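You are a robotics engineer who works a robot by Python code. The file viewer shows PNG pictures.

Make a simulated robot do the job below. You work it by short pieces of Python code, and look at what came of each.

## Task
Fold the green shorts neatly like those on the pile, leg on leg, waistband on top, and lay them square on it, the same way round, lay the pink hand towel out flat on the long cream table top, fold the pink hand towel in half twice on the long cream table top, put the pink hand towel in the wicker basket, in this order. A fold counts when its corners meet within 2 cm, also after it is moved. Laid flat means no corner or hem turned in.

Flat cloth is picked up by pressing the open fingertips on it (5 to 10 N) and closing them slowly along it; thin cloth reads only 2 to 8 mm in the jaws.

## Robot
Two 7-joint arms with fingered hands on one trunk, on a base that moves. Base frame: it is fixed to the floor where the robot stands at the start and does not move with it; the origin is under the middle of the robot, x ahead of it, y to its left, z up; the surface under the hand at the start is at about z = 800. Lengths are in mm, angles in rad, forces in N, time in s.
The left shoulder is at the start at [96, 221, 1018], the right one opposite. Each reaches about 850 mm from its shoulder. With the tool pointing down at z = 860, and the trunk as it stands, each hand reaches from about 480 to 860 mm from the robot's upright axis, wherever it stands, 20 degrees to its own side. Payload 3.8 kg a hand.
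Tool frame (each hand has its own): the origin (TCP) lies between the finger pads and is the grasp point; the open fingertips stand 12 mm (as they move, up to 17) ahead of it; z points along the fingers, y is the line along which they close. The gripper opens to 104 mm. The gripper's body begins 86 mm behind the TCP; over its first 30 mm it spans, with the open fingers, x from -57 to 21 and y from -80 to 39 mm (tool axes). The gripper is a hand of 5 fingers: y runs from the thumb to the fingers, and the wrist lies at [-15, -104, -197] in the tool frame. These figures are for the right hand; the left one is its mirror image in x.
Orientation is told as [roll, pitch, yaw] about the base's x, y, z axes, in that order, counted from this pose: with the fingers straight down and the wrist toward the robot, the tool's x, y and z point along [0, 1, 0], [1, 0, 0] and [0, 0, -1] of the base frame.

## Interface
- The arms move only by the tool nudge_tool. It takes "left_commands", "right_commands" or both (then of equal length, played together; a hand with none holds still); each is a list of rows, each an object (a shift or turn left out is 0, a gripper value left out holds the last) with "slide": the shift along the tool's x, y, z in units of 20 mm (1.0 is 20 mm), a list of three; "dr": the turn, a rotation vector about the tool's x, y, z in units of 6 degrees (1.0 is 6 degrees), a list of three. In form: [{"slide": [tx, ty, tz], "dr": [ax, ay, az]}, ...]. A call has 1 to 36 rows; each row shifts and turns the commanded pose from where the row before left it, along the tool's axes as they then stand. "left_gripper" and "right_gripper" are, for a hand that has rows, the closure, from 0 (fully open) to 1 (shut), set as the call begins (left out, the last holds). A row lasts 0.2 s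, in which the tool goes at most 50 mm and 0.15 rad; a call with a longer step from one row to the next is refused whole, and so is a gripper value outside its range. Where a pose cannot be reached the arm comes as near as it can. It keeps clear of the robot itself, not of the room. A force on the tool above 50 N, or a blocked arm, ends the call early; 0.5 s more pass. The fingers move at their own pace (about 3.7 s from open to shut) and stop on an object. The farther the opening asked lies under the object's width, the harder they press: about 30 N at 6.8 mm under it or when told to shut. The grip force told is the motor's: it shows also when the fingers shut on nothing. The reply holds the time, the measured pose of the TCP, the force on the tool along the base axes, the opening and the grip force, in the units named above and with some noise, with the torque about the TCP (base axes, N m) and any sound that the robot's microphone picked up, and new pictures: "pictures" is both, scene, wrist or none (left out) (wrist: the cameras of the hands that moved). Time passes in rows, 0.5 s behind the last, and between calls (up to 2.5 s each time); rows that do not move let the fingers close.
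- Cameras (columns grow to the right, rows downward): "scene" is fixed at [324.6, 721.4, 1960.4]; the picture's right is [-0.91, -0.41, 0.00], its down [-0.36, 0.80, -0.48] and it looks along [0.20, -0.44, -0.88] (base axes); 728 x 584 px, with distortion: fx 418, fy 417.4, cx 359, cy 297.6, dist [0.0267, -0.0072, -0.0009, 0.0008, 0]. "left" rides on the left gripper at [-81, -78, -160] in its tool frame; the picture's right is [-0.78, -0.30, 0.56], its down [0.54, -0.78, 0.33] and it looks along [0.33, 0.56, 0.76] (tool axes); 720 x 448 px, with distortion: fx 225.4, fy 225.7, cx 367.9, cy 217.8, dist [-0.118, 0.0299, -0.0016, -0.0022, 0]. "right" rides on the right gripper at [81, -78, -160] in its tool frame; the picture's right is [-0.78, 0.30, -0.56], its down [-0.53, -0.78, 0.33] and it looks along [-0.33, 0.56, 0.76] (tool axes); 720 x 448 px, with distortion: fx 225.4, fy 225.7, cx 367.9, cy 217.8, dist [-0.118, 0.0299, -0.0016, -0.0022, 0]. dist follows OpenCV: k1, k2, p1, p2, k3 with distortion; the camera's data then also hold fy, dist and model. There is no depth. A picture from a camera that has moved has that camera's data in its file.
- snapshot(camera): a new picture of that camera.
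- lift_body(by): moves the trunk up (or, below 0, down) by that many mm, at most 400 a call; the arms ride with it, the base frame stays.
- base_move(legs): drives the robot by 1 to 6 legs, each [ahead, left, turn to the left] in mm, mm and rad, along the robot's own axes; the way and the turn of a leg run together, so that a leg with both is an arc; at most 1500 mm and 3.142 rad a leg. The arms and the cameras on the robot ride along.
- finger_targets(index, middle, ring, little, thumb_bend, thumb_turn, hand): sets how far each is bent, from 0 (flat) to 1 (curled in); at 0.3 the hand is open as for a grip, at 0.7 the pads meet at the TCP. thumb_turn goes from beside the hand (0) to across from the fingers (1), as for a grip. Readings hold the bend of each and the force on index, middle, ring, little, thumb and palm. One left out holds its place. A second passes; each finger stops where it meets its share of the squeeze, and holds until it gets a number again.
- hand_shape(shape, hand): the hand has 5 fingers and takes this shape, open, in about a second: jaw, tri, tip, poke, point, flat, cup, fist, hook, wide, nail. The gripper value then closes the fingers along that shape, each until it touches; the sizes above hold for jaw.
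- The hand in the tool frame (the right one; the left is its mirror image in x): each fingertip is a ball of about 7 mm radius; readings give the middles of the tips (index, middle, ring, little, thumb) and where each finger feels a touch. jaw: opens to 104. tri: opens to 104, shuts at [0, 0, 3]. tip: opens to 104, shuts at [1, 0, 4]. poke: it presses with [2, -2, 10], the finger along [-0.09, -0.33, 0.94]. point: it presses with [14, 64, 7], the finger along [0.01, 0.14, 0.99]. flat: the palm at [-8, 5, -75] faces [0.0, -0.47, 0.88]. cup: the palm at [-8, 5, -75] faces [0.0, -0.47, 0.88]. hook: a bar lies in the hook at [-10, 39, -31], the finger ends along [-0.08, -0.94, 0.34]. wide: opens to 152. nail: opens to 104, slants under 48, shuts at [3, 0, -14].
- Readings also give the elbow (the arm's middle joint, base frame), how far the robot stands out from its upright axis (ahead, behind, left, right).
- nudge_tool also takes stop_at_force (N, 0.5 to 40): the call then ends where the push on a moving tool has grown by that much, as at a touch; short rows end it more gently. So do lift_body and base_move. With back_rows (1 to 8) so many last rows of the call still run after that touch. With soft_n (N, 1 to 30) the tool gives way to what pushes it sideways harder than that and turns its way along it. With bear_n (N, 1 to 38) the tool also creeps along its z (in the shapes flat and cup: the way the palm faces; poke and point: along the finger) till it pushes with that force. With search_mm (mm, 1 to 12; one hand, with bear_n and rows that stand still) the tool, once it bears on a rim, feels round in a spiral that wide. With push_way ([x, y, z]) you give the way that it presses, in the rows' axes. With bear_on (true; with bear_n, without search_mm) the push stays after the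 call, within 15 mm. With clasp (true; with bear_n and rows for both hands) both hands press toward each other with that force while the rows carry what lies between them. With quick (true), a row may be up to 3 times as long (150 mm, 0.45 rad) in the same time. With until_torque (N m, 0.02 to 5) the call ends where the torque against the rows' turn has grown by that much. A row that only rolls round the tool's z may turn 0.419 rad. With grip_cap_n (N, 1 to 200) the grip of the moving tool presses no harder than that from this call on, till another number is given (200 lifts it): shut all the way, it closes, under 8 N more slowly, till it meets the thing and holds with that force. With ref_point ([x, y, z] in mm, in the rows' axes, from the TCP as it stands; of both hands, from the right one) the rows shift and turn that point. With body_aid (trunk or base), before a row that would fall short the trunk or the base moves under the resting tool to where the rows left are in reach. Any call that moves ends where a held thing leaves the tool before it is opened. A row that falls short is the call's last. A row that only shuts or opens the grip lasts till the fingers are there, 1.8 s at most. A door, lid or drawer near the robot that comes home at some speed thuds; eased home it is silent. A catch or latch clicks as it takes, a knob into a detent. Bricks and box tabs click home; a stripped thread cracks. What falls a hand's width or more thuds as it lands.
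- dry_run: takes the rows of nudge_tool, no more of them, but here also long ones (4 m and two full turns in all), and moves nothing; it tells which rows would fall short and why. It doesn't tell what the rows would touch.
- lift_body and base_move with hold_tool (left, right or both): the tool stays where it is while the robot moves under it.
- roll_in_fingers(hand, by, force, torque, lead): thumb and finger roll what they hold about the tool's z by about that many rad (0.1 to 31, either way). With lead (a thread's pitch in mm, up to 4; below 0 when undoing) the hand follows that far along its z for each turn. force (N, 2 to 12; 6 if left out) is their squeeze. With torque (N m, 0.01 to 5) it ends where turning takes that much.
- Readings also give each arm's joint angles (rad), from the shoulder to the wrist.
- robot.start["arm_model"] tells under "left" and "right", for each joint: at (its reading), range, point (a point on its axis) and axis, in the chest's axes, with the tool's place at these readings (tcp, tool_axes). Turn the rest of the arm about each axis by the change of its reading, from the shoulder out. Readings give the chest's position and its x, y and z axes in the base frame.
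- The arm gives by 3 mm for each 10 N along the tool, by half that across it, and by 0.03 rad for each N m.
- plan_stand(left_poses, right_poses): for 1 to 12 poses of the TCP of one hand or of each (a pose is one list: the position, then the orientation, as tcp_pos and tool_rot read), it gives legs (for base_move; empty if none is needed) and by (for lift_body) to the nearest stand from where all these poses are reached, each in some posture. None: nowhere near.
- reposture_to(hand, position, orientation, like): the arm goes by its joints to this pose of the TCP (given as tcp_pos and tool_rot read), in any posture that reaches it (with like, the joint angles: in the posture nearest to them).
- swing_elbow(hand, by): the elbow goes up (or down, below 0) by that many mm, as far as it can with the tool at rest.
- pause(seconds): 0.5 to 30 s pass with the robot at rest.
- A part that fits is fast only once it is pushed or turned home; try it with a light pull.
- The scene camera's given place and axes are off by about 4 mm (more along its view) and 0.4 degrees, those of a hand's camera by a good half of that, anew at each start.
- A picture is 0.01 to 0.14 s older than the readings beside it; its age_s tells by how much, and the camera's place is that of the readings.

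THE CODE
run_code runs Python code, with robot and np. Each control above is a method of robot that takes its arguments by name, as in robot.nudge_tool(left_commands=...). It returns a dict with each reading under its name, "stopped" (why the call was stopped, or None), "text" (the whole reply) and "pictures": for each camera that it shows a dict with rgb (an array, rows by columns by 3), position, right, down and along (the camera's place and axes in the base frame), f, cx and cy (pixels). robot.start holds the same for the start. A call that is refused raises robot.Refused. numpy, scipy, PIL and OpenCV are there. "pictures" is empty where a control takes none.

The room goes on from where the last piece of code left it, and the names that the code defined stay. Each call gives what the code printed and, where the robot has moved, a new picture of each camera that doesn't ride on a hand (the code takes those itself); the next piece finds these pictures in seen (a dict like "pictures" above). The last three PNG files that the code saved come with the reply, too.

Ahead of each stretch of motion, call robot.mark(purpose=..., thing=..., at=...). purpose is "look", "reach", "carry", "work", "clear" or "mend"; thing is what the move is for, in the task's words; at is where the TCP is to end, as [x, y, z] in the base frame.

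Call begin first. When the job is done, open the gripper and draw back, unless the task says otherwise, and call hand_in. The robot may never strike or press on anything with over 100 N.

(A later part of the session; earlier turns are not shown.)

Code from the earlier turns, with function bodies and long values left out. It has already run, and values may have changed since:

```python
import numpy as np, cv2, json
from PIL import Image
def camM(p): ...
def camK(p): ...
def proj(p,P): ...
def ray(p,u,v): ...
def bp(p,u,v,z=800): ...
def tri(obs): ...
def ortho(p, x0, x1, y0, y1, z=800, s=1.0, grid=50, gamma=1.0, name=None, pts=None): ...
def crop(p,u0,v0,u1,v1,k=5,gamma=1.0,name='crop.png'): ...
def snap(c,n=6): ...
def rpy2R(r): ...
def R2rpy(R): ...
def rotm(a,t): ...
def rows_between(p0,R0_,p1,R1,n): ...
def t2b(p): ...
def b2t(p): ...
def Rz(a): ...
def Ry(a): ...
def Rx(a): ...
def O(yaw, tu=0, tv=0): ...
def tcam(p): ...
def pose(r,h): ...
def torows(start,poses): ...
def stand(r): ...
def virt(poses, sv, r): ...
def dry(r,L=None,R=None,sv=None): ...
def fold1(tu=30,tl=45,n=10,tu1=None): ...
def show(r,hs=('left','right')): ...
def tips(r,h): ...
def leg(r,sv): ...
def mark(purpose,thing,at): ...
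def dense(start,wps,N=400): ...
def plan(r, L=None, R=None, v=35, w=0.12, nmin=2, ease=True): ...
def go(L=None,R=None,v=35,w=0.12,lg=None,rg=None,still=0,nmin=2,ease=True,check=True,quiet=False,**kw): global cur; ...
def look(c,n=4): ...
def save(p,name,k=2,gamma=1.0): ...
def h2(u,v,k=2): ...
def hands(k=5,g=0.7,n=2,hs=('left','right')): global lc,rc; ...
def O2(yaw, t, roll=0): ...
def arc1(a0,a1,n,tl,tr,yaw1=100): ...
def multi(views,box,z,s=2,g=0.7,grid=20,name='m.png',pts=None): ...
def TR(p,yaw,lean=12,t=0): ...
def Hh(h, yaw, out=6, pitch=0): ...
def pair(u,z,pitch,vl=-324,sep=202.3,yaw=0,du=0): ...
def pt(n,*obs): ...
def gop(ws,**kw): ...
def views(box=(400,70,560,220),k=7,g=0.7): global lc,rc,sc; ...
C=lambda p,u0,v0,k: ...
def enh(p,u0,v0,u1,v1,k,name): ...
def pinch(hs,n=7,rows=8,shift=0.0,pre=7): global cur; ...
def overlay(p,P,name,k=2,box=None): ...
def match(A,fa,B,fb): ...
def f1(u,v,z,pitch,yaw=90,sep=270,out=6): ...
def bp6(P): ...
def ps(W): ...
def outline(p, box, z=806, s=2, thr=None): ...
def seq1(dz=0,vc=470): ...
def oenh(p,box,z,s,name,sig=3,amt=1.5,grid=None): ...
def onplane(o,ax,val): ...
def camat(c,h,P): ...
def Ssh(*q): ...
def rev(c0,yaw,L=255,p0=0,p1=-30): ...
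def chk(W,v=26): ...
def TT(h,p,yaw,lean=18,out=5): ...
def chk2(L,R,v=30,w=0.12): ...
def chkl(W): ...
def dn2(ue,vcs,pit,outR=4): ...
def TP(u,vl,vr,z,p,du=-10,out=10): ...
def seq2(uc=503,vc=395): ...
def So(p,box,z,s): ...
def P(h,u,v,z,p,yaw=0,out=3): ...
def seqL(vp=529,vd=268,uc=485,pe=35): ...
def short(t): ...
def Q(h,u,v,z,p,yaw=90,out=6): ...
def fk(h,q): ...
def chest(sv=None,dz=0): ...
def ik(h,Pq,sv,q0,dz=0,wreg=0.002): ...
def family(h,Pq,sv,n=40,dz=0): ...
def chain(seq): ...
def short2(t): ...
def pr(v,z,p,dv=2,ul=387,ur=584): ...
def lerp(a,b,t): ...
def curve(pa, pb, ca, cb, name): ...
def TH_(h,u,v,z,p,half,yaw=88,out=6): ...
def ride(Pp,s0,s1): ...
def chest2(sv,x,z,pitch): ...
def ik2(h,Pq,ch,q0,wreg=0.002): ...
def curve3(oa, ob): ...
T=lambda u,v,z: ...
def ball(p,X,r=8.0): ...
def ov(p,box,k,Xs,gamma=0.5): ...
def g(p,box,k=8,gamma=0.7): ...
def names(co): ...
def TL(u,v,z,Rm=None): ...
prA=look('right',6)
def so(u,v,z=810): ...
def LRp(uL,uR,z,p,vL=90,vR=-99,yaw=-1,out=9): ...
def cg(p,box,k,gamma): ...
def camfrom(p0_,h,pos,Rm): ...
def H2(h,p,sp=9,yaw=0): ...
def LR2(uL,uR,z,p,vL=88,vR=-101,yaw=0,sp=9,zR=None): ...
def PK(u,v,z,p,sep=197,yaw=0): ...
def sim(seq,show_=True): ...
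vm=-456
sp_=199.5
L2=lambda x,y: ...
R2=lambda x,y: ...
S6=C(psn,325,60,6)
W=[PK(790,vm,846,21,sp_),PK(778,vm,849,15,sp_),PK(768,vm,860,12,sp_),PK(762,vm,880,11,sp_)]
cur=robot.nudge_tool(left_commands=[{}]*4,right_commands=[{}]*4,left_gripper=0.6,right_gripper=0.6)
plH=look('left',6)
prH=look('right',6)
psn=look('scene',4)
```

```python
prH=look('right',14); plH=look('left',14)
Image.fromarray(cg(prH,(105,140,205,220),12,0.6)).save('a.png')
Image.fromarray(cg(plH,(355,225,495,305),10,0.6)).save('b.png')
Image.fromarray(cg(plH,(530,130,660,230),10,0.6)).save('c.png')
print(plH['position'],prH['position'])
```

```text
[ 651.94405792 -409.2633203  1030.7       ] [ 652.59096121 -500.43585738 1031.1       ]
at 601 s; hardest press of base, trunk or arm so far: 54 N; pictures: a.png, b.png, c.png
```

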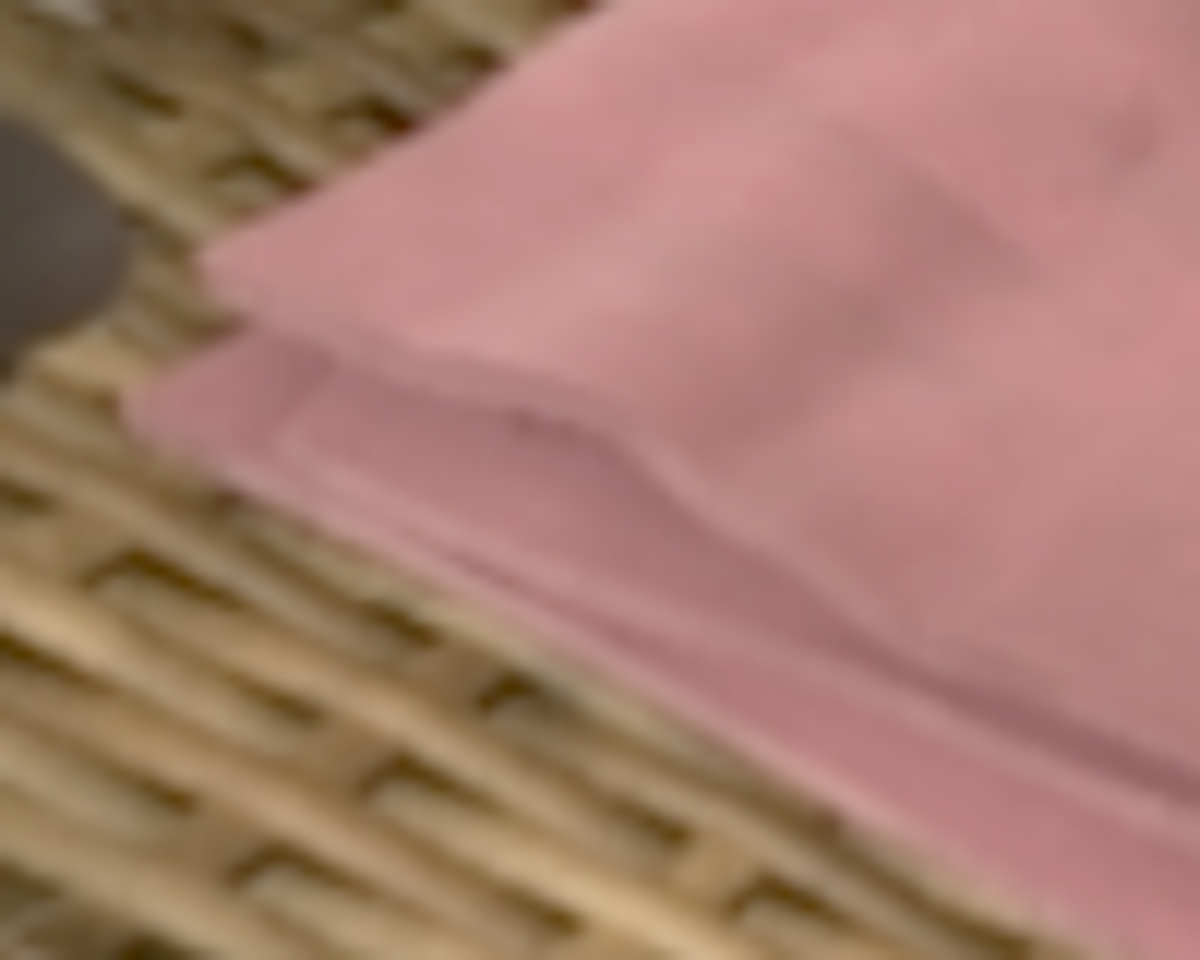

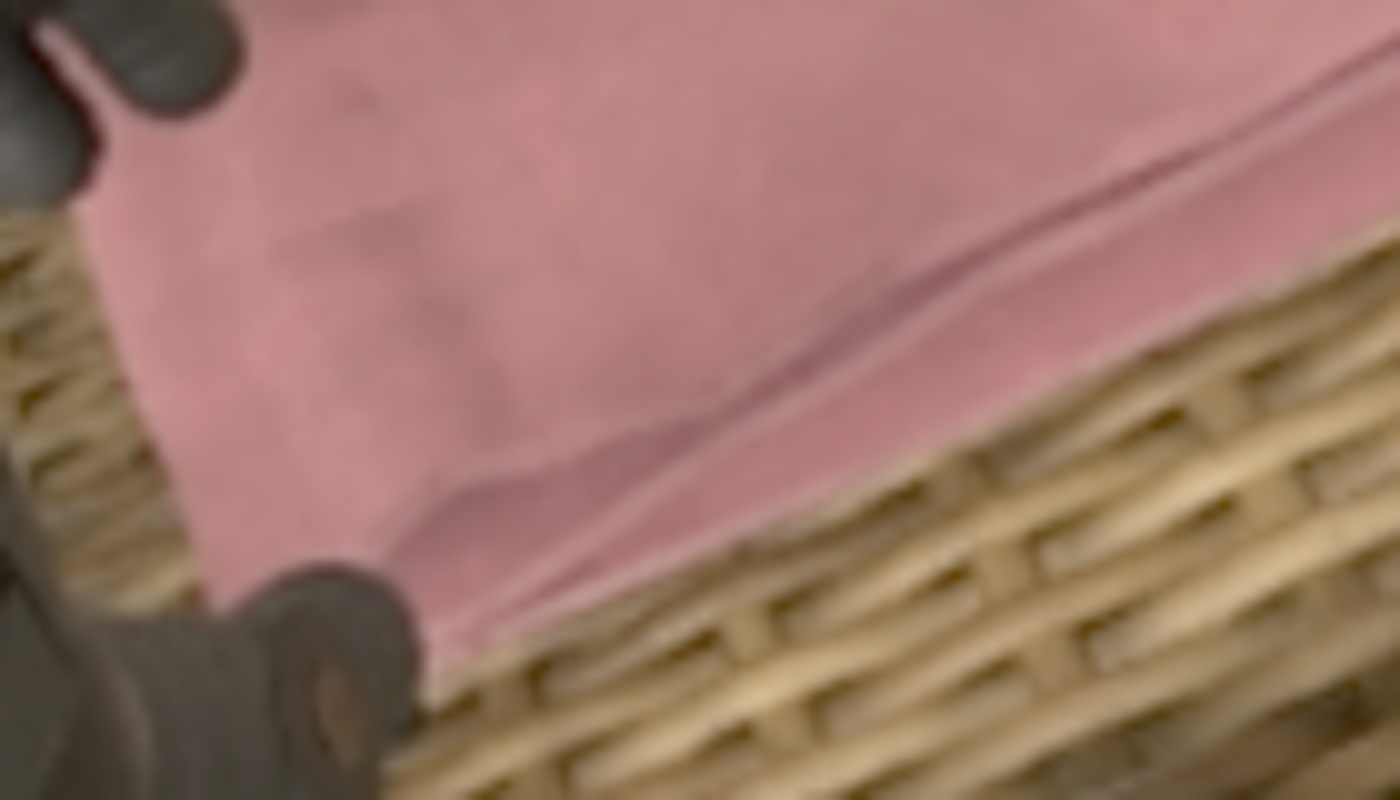

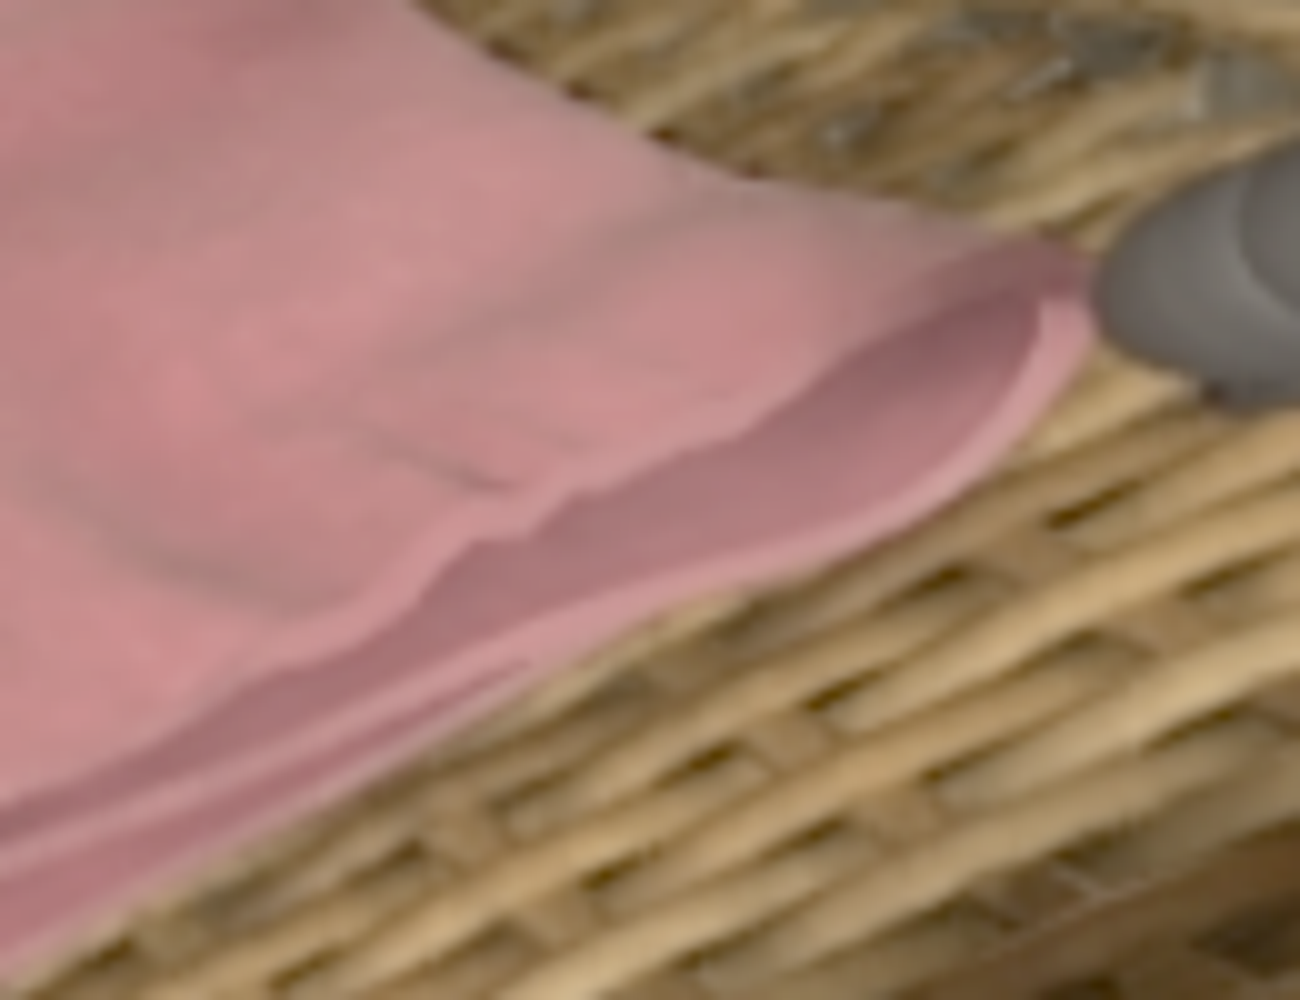

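```python
aH=C(prH,105,140,12); prH0=prH; plH0=plH
for n,o,z in (('B',aH(130,418),818.5),('C',aH(287,455),825),('D',aH(210,280),832)): print(n,onplane(o,2,z),onplane(o,2,z+3))
print('A would just show at',onplane(aH(140,436),2,812))
# way out: up, tipping the hands forward so that the cameras pass low over the near rim
W=[PK(765,vm+5,905,18,sp_),PK(772,vm+12,930,38,sp_),PK(778,vm+20,952,58,sp_)]
print(chk(W,10))
for h,P_ in zip(('left','right'),W[-1]):
    s_=-1 if h=='left' else 1
    print(h,[(P_[0]+P_[1]@np.array(x_)).round(0) for x_ in ([81*s_,-78,-160],[-15*s_,-104,-197],[0,-80,-86],[0,-150,-197])])
q0={h:np.array(cur[h+'_joint angles']) for h in('left','right')}
for x_ in sim([(w_,stand(cur),1100) for w_ in W]): print(x_)
```

```text
B [ 759.  -327.5  818.5] [ 757.5 -329.9  821.5]
C [ 758.7 -341.3  825. ] [ 757.2 -343.6  828. ]
D [ 764.7 -331.9  832. ] [ 763.  -334.5  835. ]
A would just show at [ 761.3 -323.9  812. ]
every row is in reach
left [array([ 592., -391.,  976.]), array([ 560., -291.,  966.]), array([ 664., -323.,  929.]), array([ 534., -305.,  928.])]
right [array([ 592., -481.,  976.]), array([ 560., -581.,  966.]), array([ 664., -549.,  929.]), array([ 534., -567.,  928.])]
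[np.float64(0.0), np.float64(1.45), array([ 368.,  -79., 1033.]), np.float64(0.0), np.float64(1.47), array([ 352., -803., 1021.])]
[np.float64(0.0), np.float64(1.61), array([ 346.,  -59., 1002.]), np.float64(0.0), np.float64(1.62), array([ 332., -814.,  987.])]
[np.float64(0.0), np.float64(1.62), array([328., -56., 968.]), np.float64(0.0), np.float64(1.61), array([ 316., -803.,  945.])]
at 601 s; hardest press of base, trunk or arm so far: 54 N; pictures: scene
```

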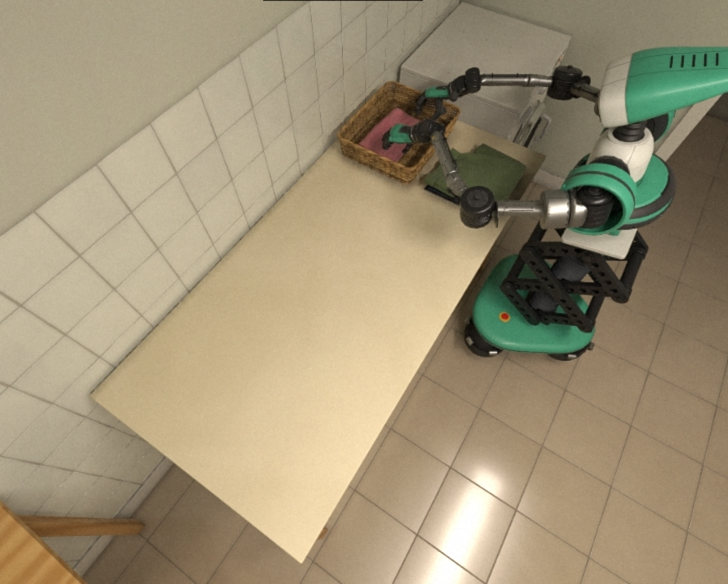

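```python
W=[PK(765,vm,905,16,sp_),PK(757,vm+2,936,32,sp_),PK(738,vm+6,958,48,sp_)]
print(chk(W,10))
for x_ in sim([(w_,stand(cur),1100) for w_ in W]): print(x_)
mark('clear','pink hand towel',W[-1][0][0])
go(L=[w[0] for w in W],R=[w[1] for w in W],v=10,w=0.07,lg=0.4,rg=0.4,still=2)
prI=look('right',16); plI=look('left',16); psn=look('scene',8)
Image.fromarray(plI['rgb']).resize((1440,896),Image.BICUBIC).save('l.png'); Image.fromarray(prI['rgb']).resize((1440,896),Image.BICUBIC).save('r.png')
crop(psn,325,60,485,200,k=6,name='s.png')
print(proj(plI,[[760,-330,820],[755,-590,820]]),proj(prI,[[760,-330,820],[755,-590,820]]))
```

```text
every row is in reach
[np.float64(0.0), np.float64(1.41), array([ 372.,  -86., 1037.]), np.float64(0.0), np.float64(1.44), array([ 354., -803., 1025.])]
[np.float64(0.0), np.float64(1.64), array([ 352.,  -60., 1018.]), np.float64(0.0), np.float64(1.66), array([ 331., -826., 1004.])]
[np.float64(0.0), np.float64(1.81), array([329., -40., 992.]), np.float64(0.0), np.float64(1.82), array([ 305., -838.,  974.])]
t 604.4 stopped None stand [  38.7 -431.9   -0.2] chest z 1100.8
  left p [ 738.  -349.9  957.6] z [ 0.73 -0.16 -0.66] y [ 0.67 -0.    0.74] F [-0.2  1.  -0.6] w 61.2 g 0.0 ff [0.0, 0.1, 0.0, 0.0, 0.0, 0.0] elb [ 326.  -42. 1001.]
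  right p [ 737.5 -549.7  958.7] z [ 0.74  0.16 -0.66] y [ 0.67 -0.01  0.74] F [-0.2  0.3  0.1] w 60.5 g 0.0 ff [0.1, 0.0, 0.0, 0.0, 0.0, 0.1] elb [ 305. -840.  986.]
  > left_mean force: [0.15, 0.99, -0.39]
  > right_mean force: [-0.21, 0.21, 0.22]
  > left joints allow a turn about the tool's z of: [5.934, -2.967]
  > right joints allow a turn about the tool's z of: [3.142, -5.76]
  > hardest press of base, trunk or arm so far: 54 N
  > stops so far: 1
[[422.06923935 358.66488626]
 [687.30989526 253.15461713]] [[ 80.37092796 266.8794205 ]
 [331.05653835 370.42333543]]
at 604 s; hardest press of base, trunk or arm so far: 54 N; pictures: scene, l.png, r.png, s.png
```

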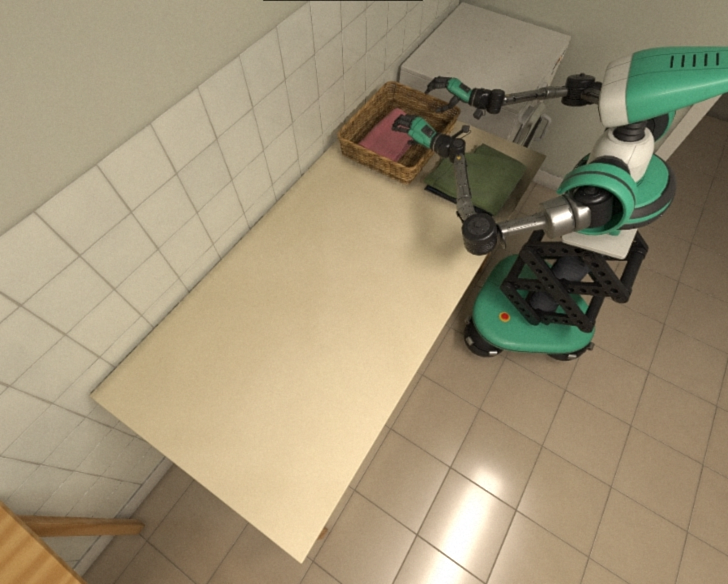

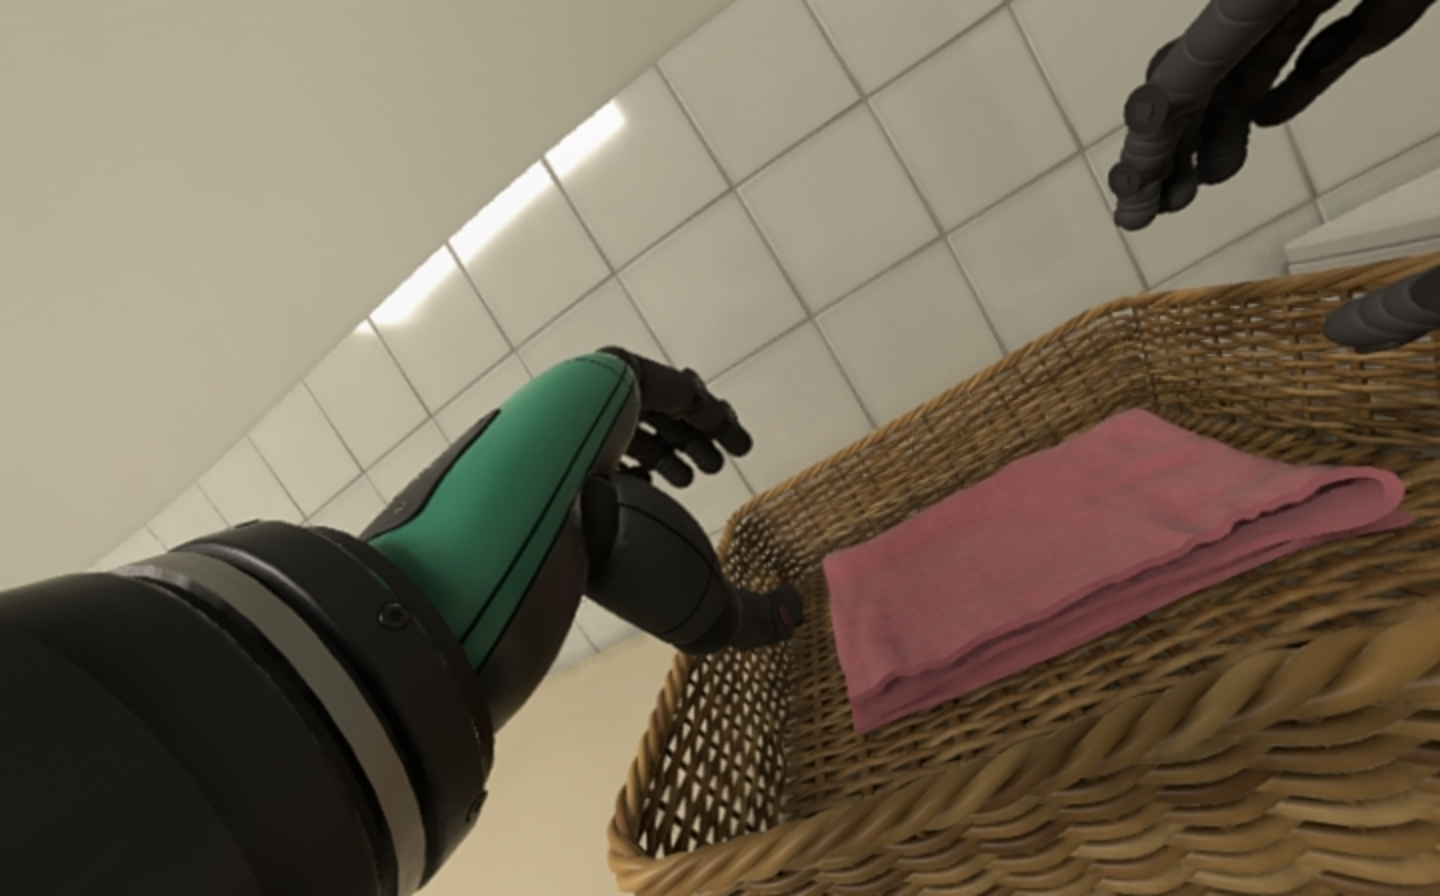

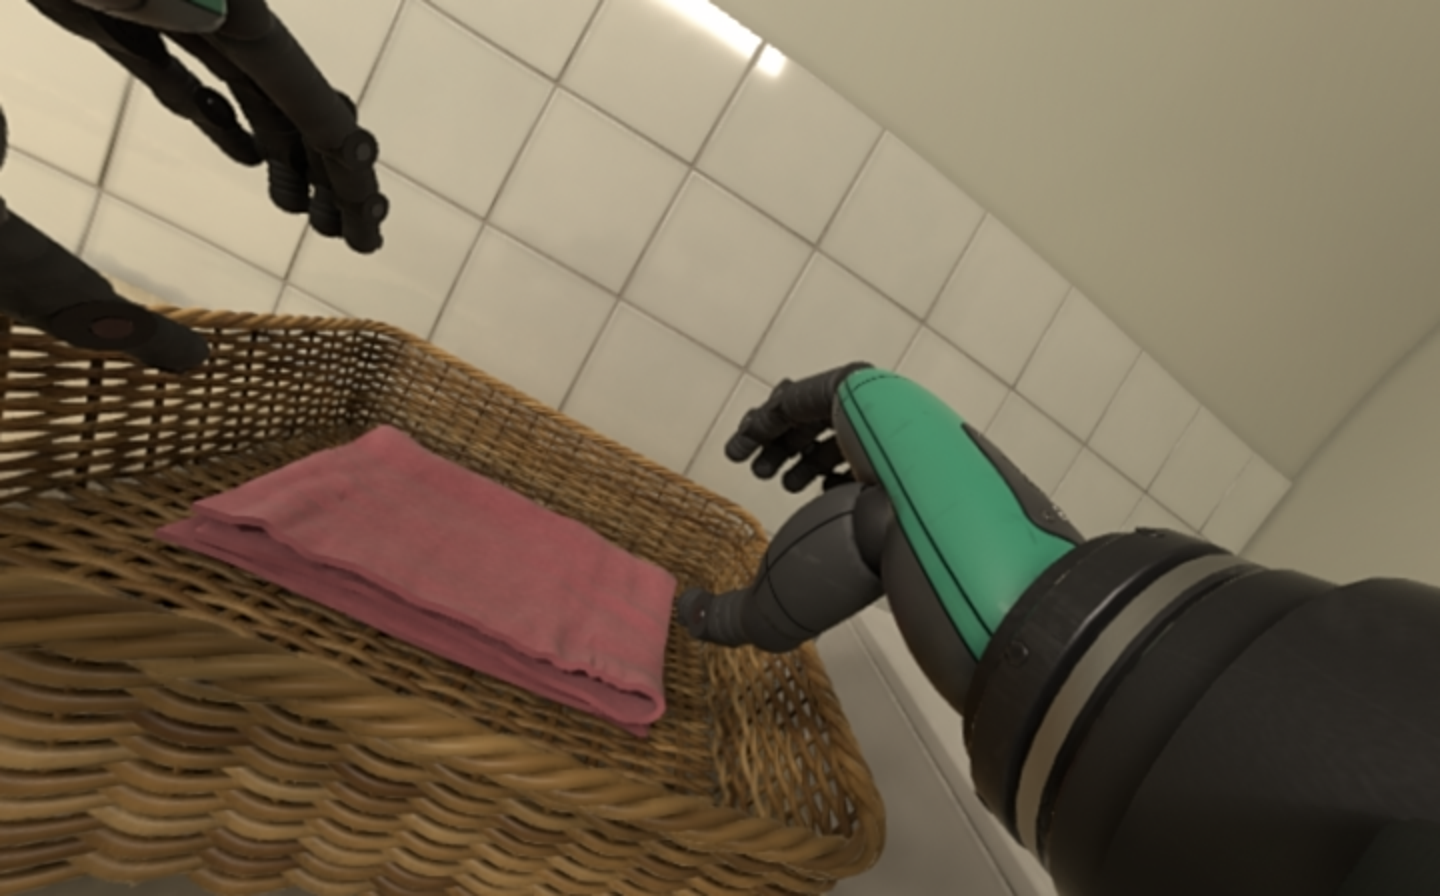

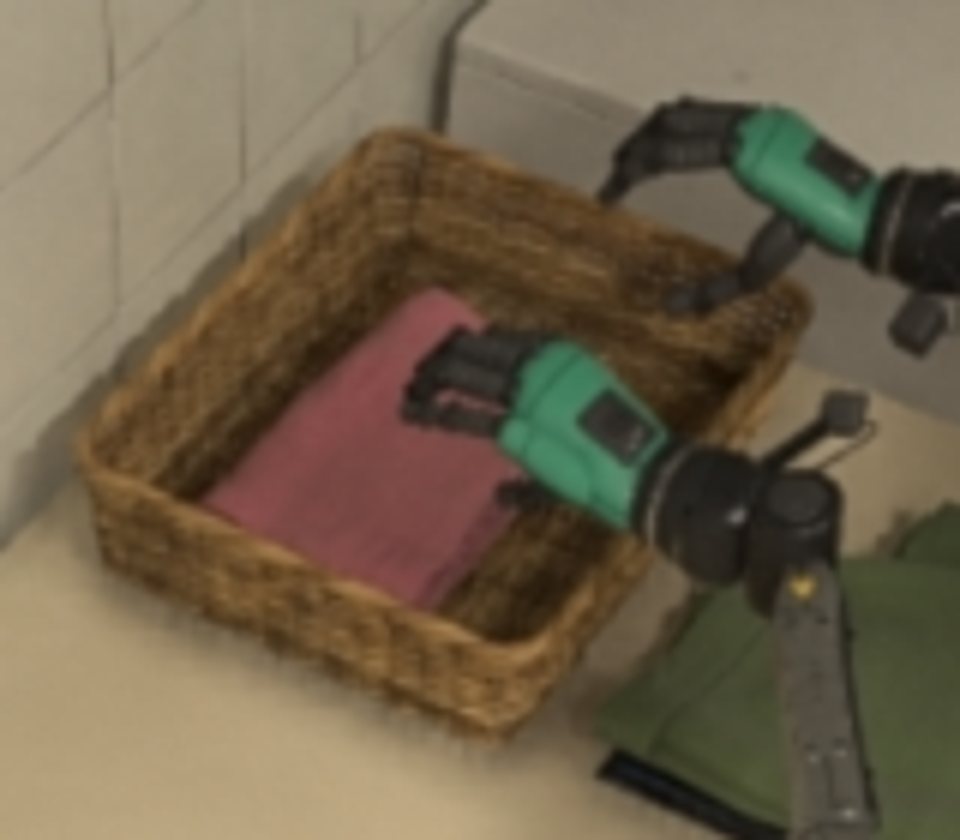

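```python
def sh(p,box,k):
    u0,v0,u1,v1=box
    im=p['rgb'][v0:v1,u0:u1].astype(np.float32)
    im=cv2.resize(im,None,fx=k,fy=k,interpolation=cv2.INTER_CUBIC); b_=cv2.GaussianBlur(im,(0,0),1.6*k)
    return (255*np.clip((im+1.6*(im-b_))/190,0,1)**0.8).astype(np.uint8)
Image.fromarray(sh(prI,(70,235,170,305),13)).save('a.png')
Image.fromarray(sh(plI,(415,315,515,380),13)).save('b.png')
Image.fromarray(np.vstack([sh(plI,(620,220,720,285),11),sh(prI,(250,315,350,380),11)])).save('c.png')
```

```text
at 604 s; hardest press of base, trunk or arm so far: 54 N; pictures: a.png, b.png, c.png
```

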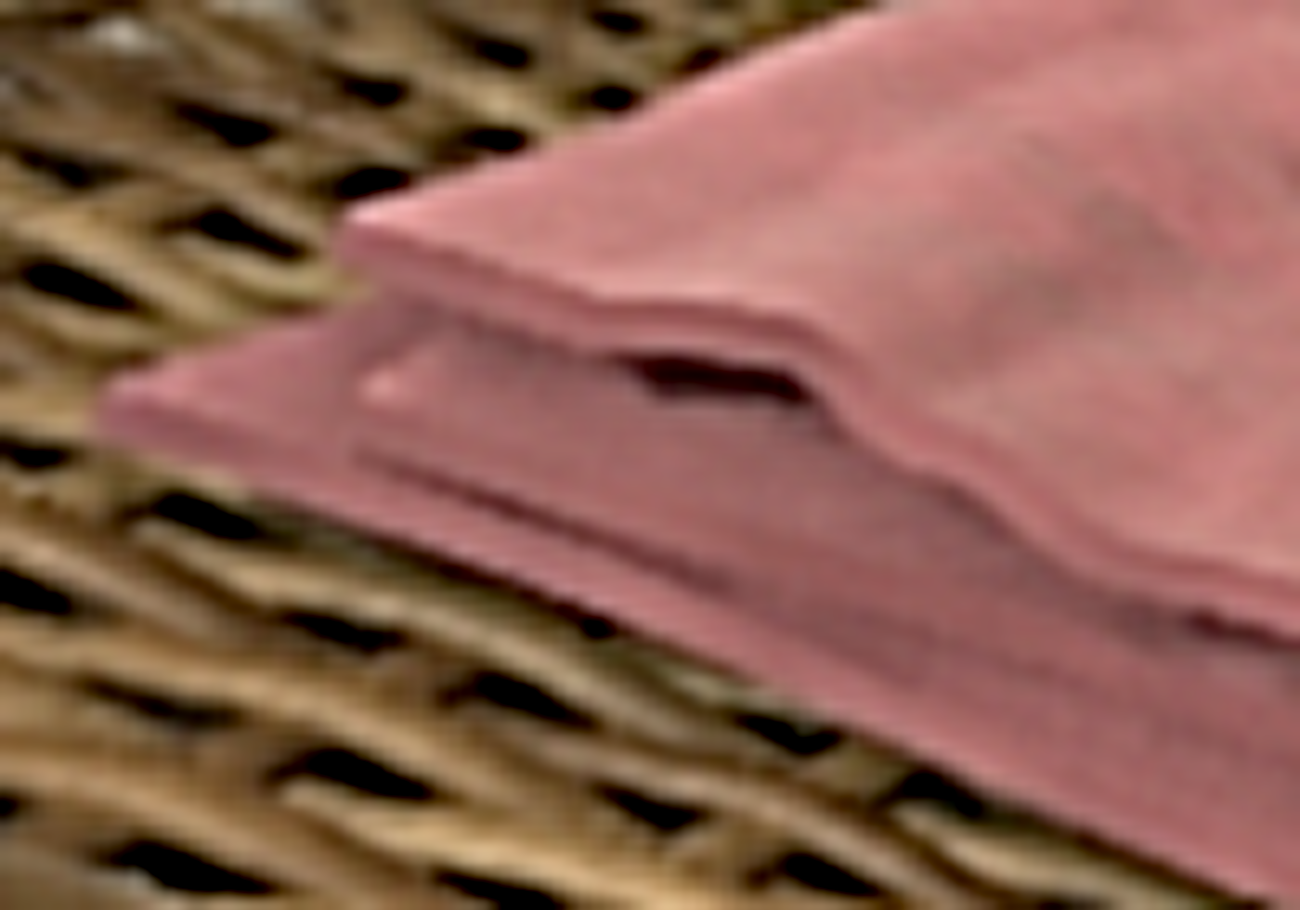

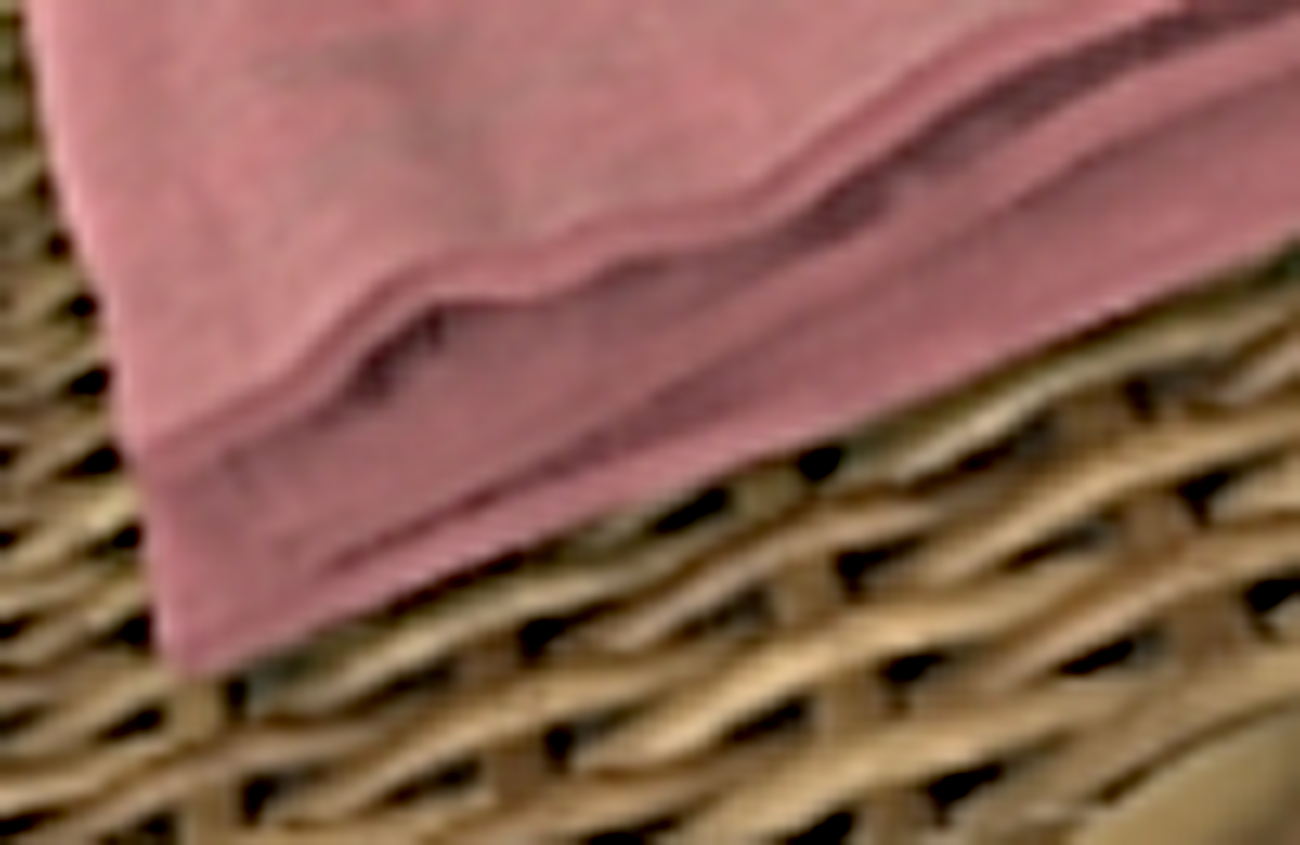

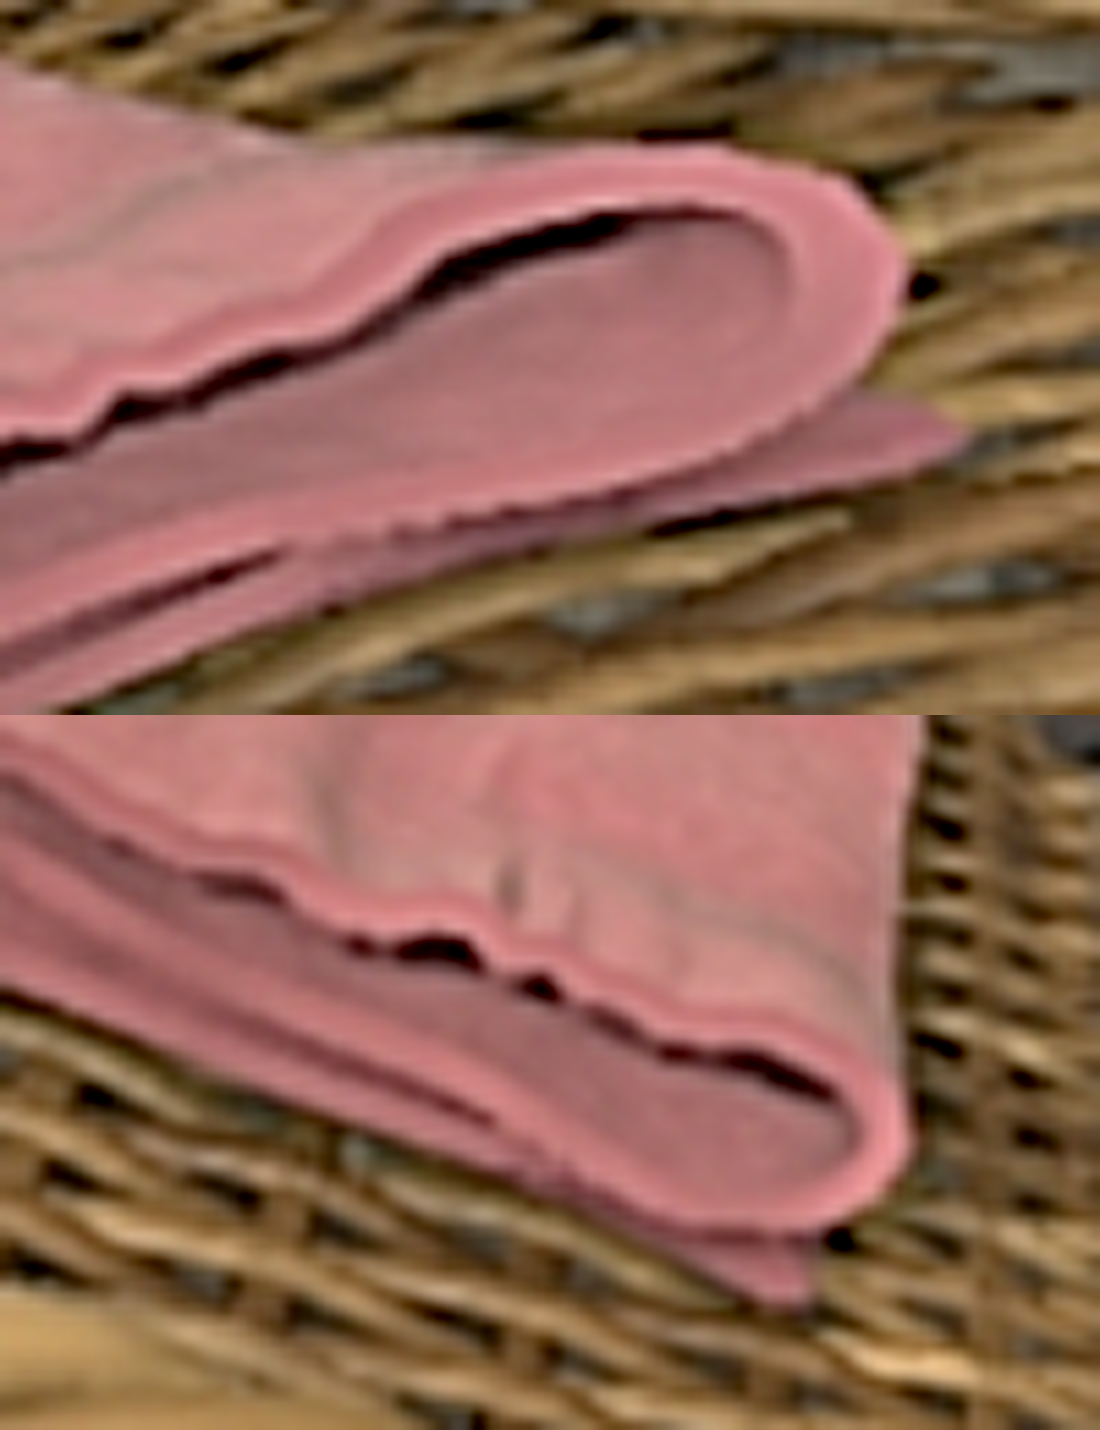

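```python
aI=C(prI,70,235,13); bI=C(plI,415,315,13)
pt('B r-r',aH(130,418),aI(98,412)); pt('C r-r',aH(287,455),aI(358,415)); pt('D r-r',aH(210,280),aI(340,240))
pt('B l-r',bI(170,660),aI(98,412)); pt('D l-r',bI(140,460),aI(340,240))
# floor height by matching the weave between the two views of one camera
def orth(p,box,z,s=1.5):
    u0,u1,v0,v1=box
    U,V=np.meshgrid(np.arange(u1,u0,-1/s),np.arange(v1,v0,-1/s),indexing='ij')
    q=np.asarray(proj(p,np.stack([U,V,np.full_like(U,z)],-1).astype(float))).astype(np.float32)
    im=cv2.remap(p['rgb'].astype(np.float32).mean(2),q[...,0],q[...,1],cv2.INTER_LINEAR)
    return cv2.GaussianBlur(im,(0,0),1.2)-cv2.GaussianBlur(im,(0,0),8)
for nm,(p1,p2,bx) in dict(r=(prH0,prI,(742,754,-470,-350)),l=(plH0,plI,(740,752,-480,-370)),r2=(prH0,prI,(770,830,-318,-296))).items():
    res=[]
    for z in np.arange(796,822,1.):
        x1,x2=orth(p1,bx,z),orth(p2,bx,z); res.append((float((x1*x2).sum()/np.sqrt((x1**2).sum()*(x2**2).sum())),z))
    print(nm,[(round(c_,2),z) for c_,z in sorted(res)[::-1][:4]])
A_=np.vstack([oenh(prH0,(730,950,-620,-290),822,3,None,grid=20,amt=0.8)]); Image.fromarray(A_).save('a.png')
oenh(prA,(415,635,-180,150),814,3,'b.png',grid=20,amt=0.8);
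```

```text
B r-r [ 757.4 -330.   821.9] [0.2 0.2]
C r-r [ 756.7 -344.1  829.2] [0.3 0.3]
D r-r [ 762.3 -335.2  836.5] [0.4 0.4]
B l-r [ 744.5 -338.   829.5] [3.6 3.6]
D l-r [ 749.3 -343.   843.7] [3.3 3.3]
r [(0.9, np.float64(813.0)), (0.89, np.float64(814.0)), (0.79, np.float64(815.0)), (0.77, np.float64(812.0))]
l [(0.86, np.float64(799.0)), (0.84, np.float64(800.0)), (0.8, np.float64(798.0)), (0.75, np.float64(801.0))]
r2 [(0.79, np.float64(814.0)), (0.78, np.float64(815.0)), (0.77, np.float64(813.0)), (0.75, np.float64(816.0))]
at 604 s; hardest press of base, trunk or arm so far: 54 N; pictures: a.png, b.png
```

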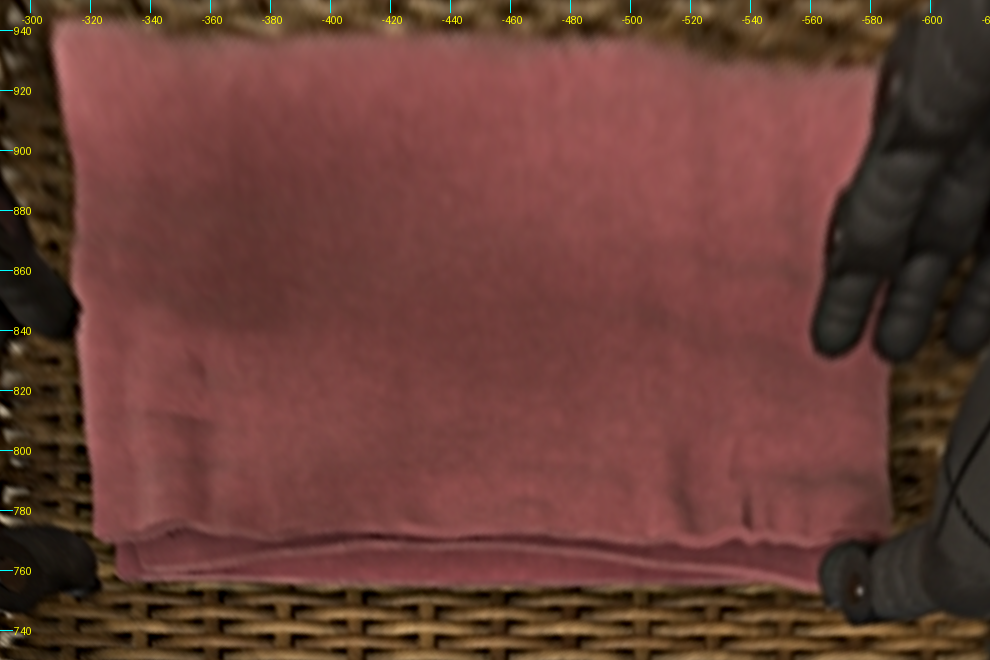

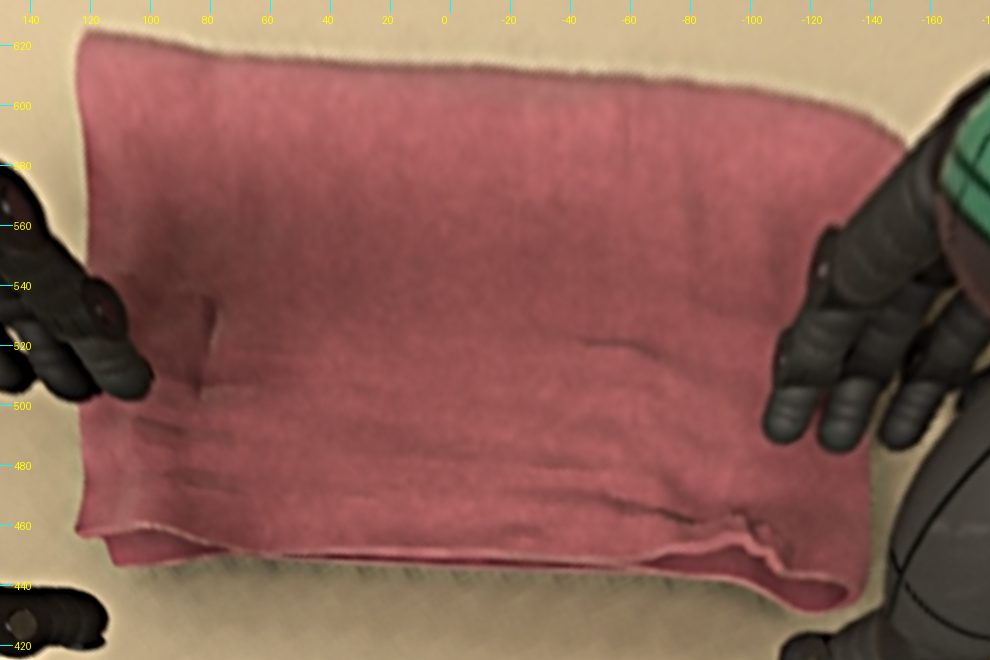

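```python
def campose(c,p,yaw,sp=9):
    Rm=H2('left',p,sp,yaw); return (np.array(c,float)-Rm@np.array([-81,-78,-160.]),Rm)
for c_,p_,y_ in (((715,-222,1012),12,-10),((725,-222,1012),8,-15),((700,-226,1005),15,-12)):
    P_=campose(c_,p_,y_); cam=camfrom(plI,'left',P_[0],P_[1])
    print(P_[0].round(0),proj(cam,[[770,-332,815],[840,-326,815],[920,-320,820]]).round(0).tolist(),chk2([(np.array([770,-270,965.]),H2('left',35,9,-4)),P_],None,14,0.08))
    print('   ',[(P_[0]+P_[1]@np.array(x_)).round(0).tolist() for x_ in ([-24,60,-40],[-14,45,10],[-10,-45,10],[-24,-68,-60])])
    q0={h:np.array(cur[h+'_joint angles']) for h in('left','right')}
    print('   ',sim([((P_,pose(cur,'right')),stand(cur),1100)]))
oenh(plI,(620,980,-420,-230),903,2.5,'a.png',grid=10,amt=0.3);
```

```text
[ 835. -187.  861.] [[574.0, 233.0], [504.0, 193.0], [450.0, 160.0]] 20 every row is in reach
    [[881.0, -213.0, 916.0], [877.0, -210.0, 863.0], [791.0, -191.0, 844.0], [754.0, -188.0, 909.0]]
    [[np.float64(0.0), np.float64(0.72), array([ 374., -110., 1007.]), np.float64(0.0), np.float64(1.83), array([ 308., -841.,  984.])]]
[ 837. -195.  854.] [[559.0, 221.0], [488.0, 185.0], [432.0, 155.0]] 20 left hand would fall short: row 20 (row 20: the arm is stretched; short by 4.0 mm and 0.017 rad; the last pose is in reach with the trunk moved by -150.0 mm; with body_ai
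    [[884.0, -226.0, 905.0], [877.0, -222.0, 852.0], [792.0, -195.0, 839.0], [760.0, -189.0, 907.0]]
    [[np.float64(0.0), np.float64(0.34), array([ 396., -155., 1043.]), np.float64(0.0), np.float64(1.83), array([ 308., -841.,  984.])]]
[ 828. -197.  860.] [[557.0, 231.0], [490.0, 195.0], [439.0, 167.0]] 19 every row is in reach
    [[870.0, -224.0, 918.0], [870.0, -222.0, 865.0], [786.0, -200.0, 841.0], [745.0, -194.0, 904.0]]
    [[np.float64(0.0), np.float64(0.85), array([363., -94., 995.]), np.float64(0.0), np.float64(1.83), array([ 308., -841.,  984.])]]
at 604 s; hardest press of base, trunk or arm so far: 54 N; pictures: scene, a.png
```

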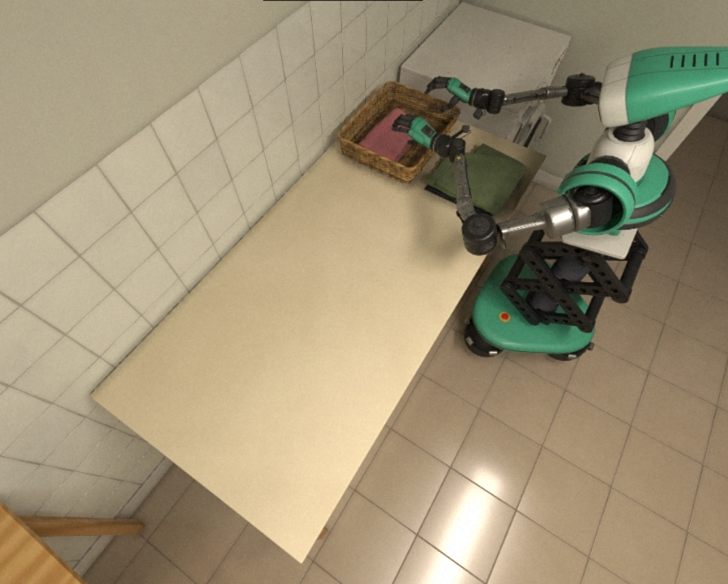

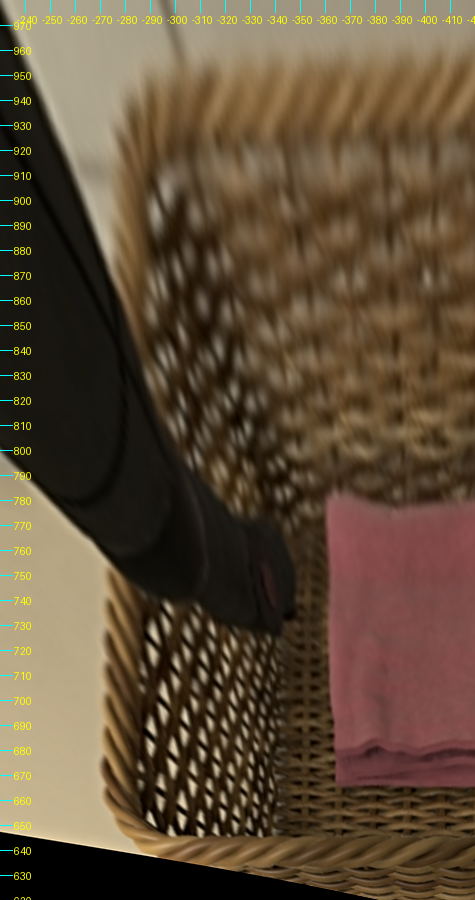

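```python
P_=campose((712,-222,1014),13,-10)
Wl=[(np.array([768,-280,968.]),H2('left',36,9,-4)),(np.array([812,-200,935.]),H2('left',20,9,-8)),P_]
print(chk2(Wl,None,16,0.08))
mark('look','pink hand towel',P_[0])
go(L=Wl,v=16,w=0.08,still=2)
plJ=look('left',20)
Image.fromarray(plJ['rgb']).resize((1440,896),Image.BICUBIC).save('l.png')
Image.fromarray(sh(plJ,(510,170,630,270),11)).save('a.png')
oenh(plJ,(740,940,-380,-290),817,6,'b.png',grid=10,amt=1.0,sig=1.5);
```

```text
18 every row is in reach
t 608.4 stopped None stand [  38.7 -431.9   -0.2] chest z 1100.6
  left p [ 833.3 -187.7  865. ] z [ 0.19 -0.19 -0.96] y [ 0.96 -0.16  0.23] F [ 0.1  0.4 -0.4] w 61.2 g 0.1 ff [0.1, 0.1, 0.1, 0.0, 0.1, 0.0] elb [ 370.  -94. 1051.]
  > left_mean force: [0.33, 0.48, -0.39]
  > right_mean force: [-0.11, 0.1, -0.02]
  > left joints allow a turn about the tool's z of: [0.0, 0.0]
  > hardest press of base, trunk or arm so far: 54 N
  > stops so far: 1
at 608 s; hardest press of base, trunk or arm so far: 54 N; pictures: scene, l.png, a.png, b.png
```

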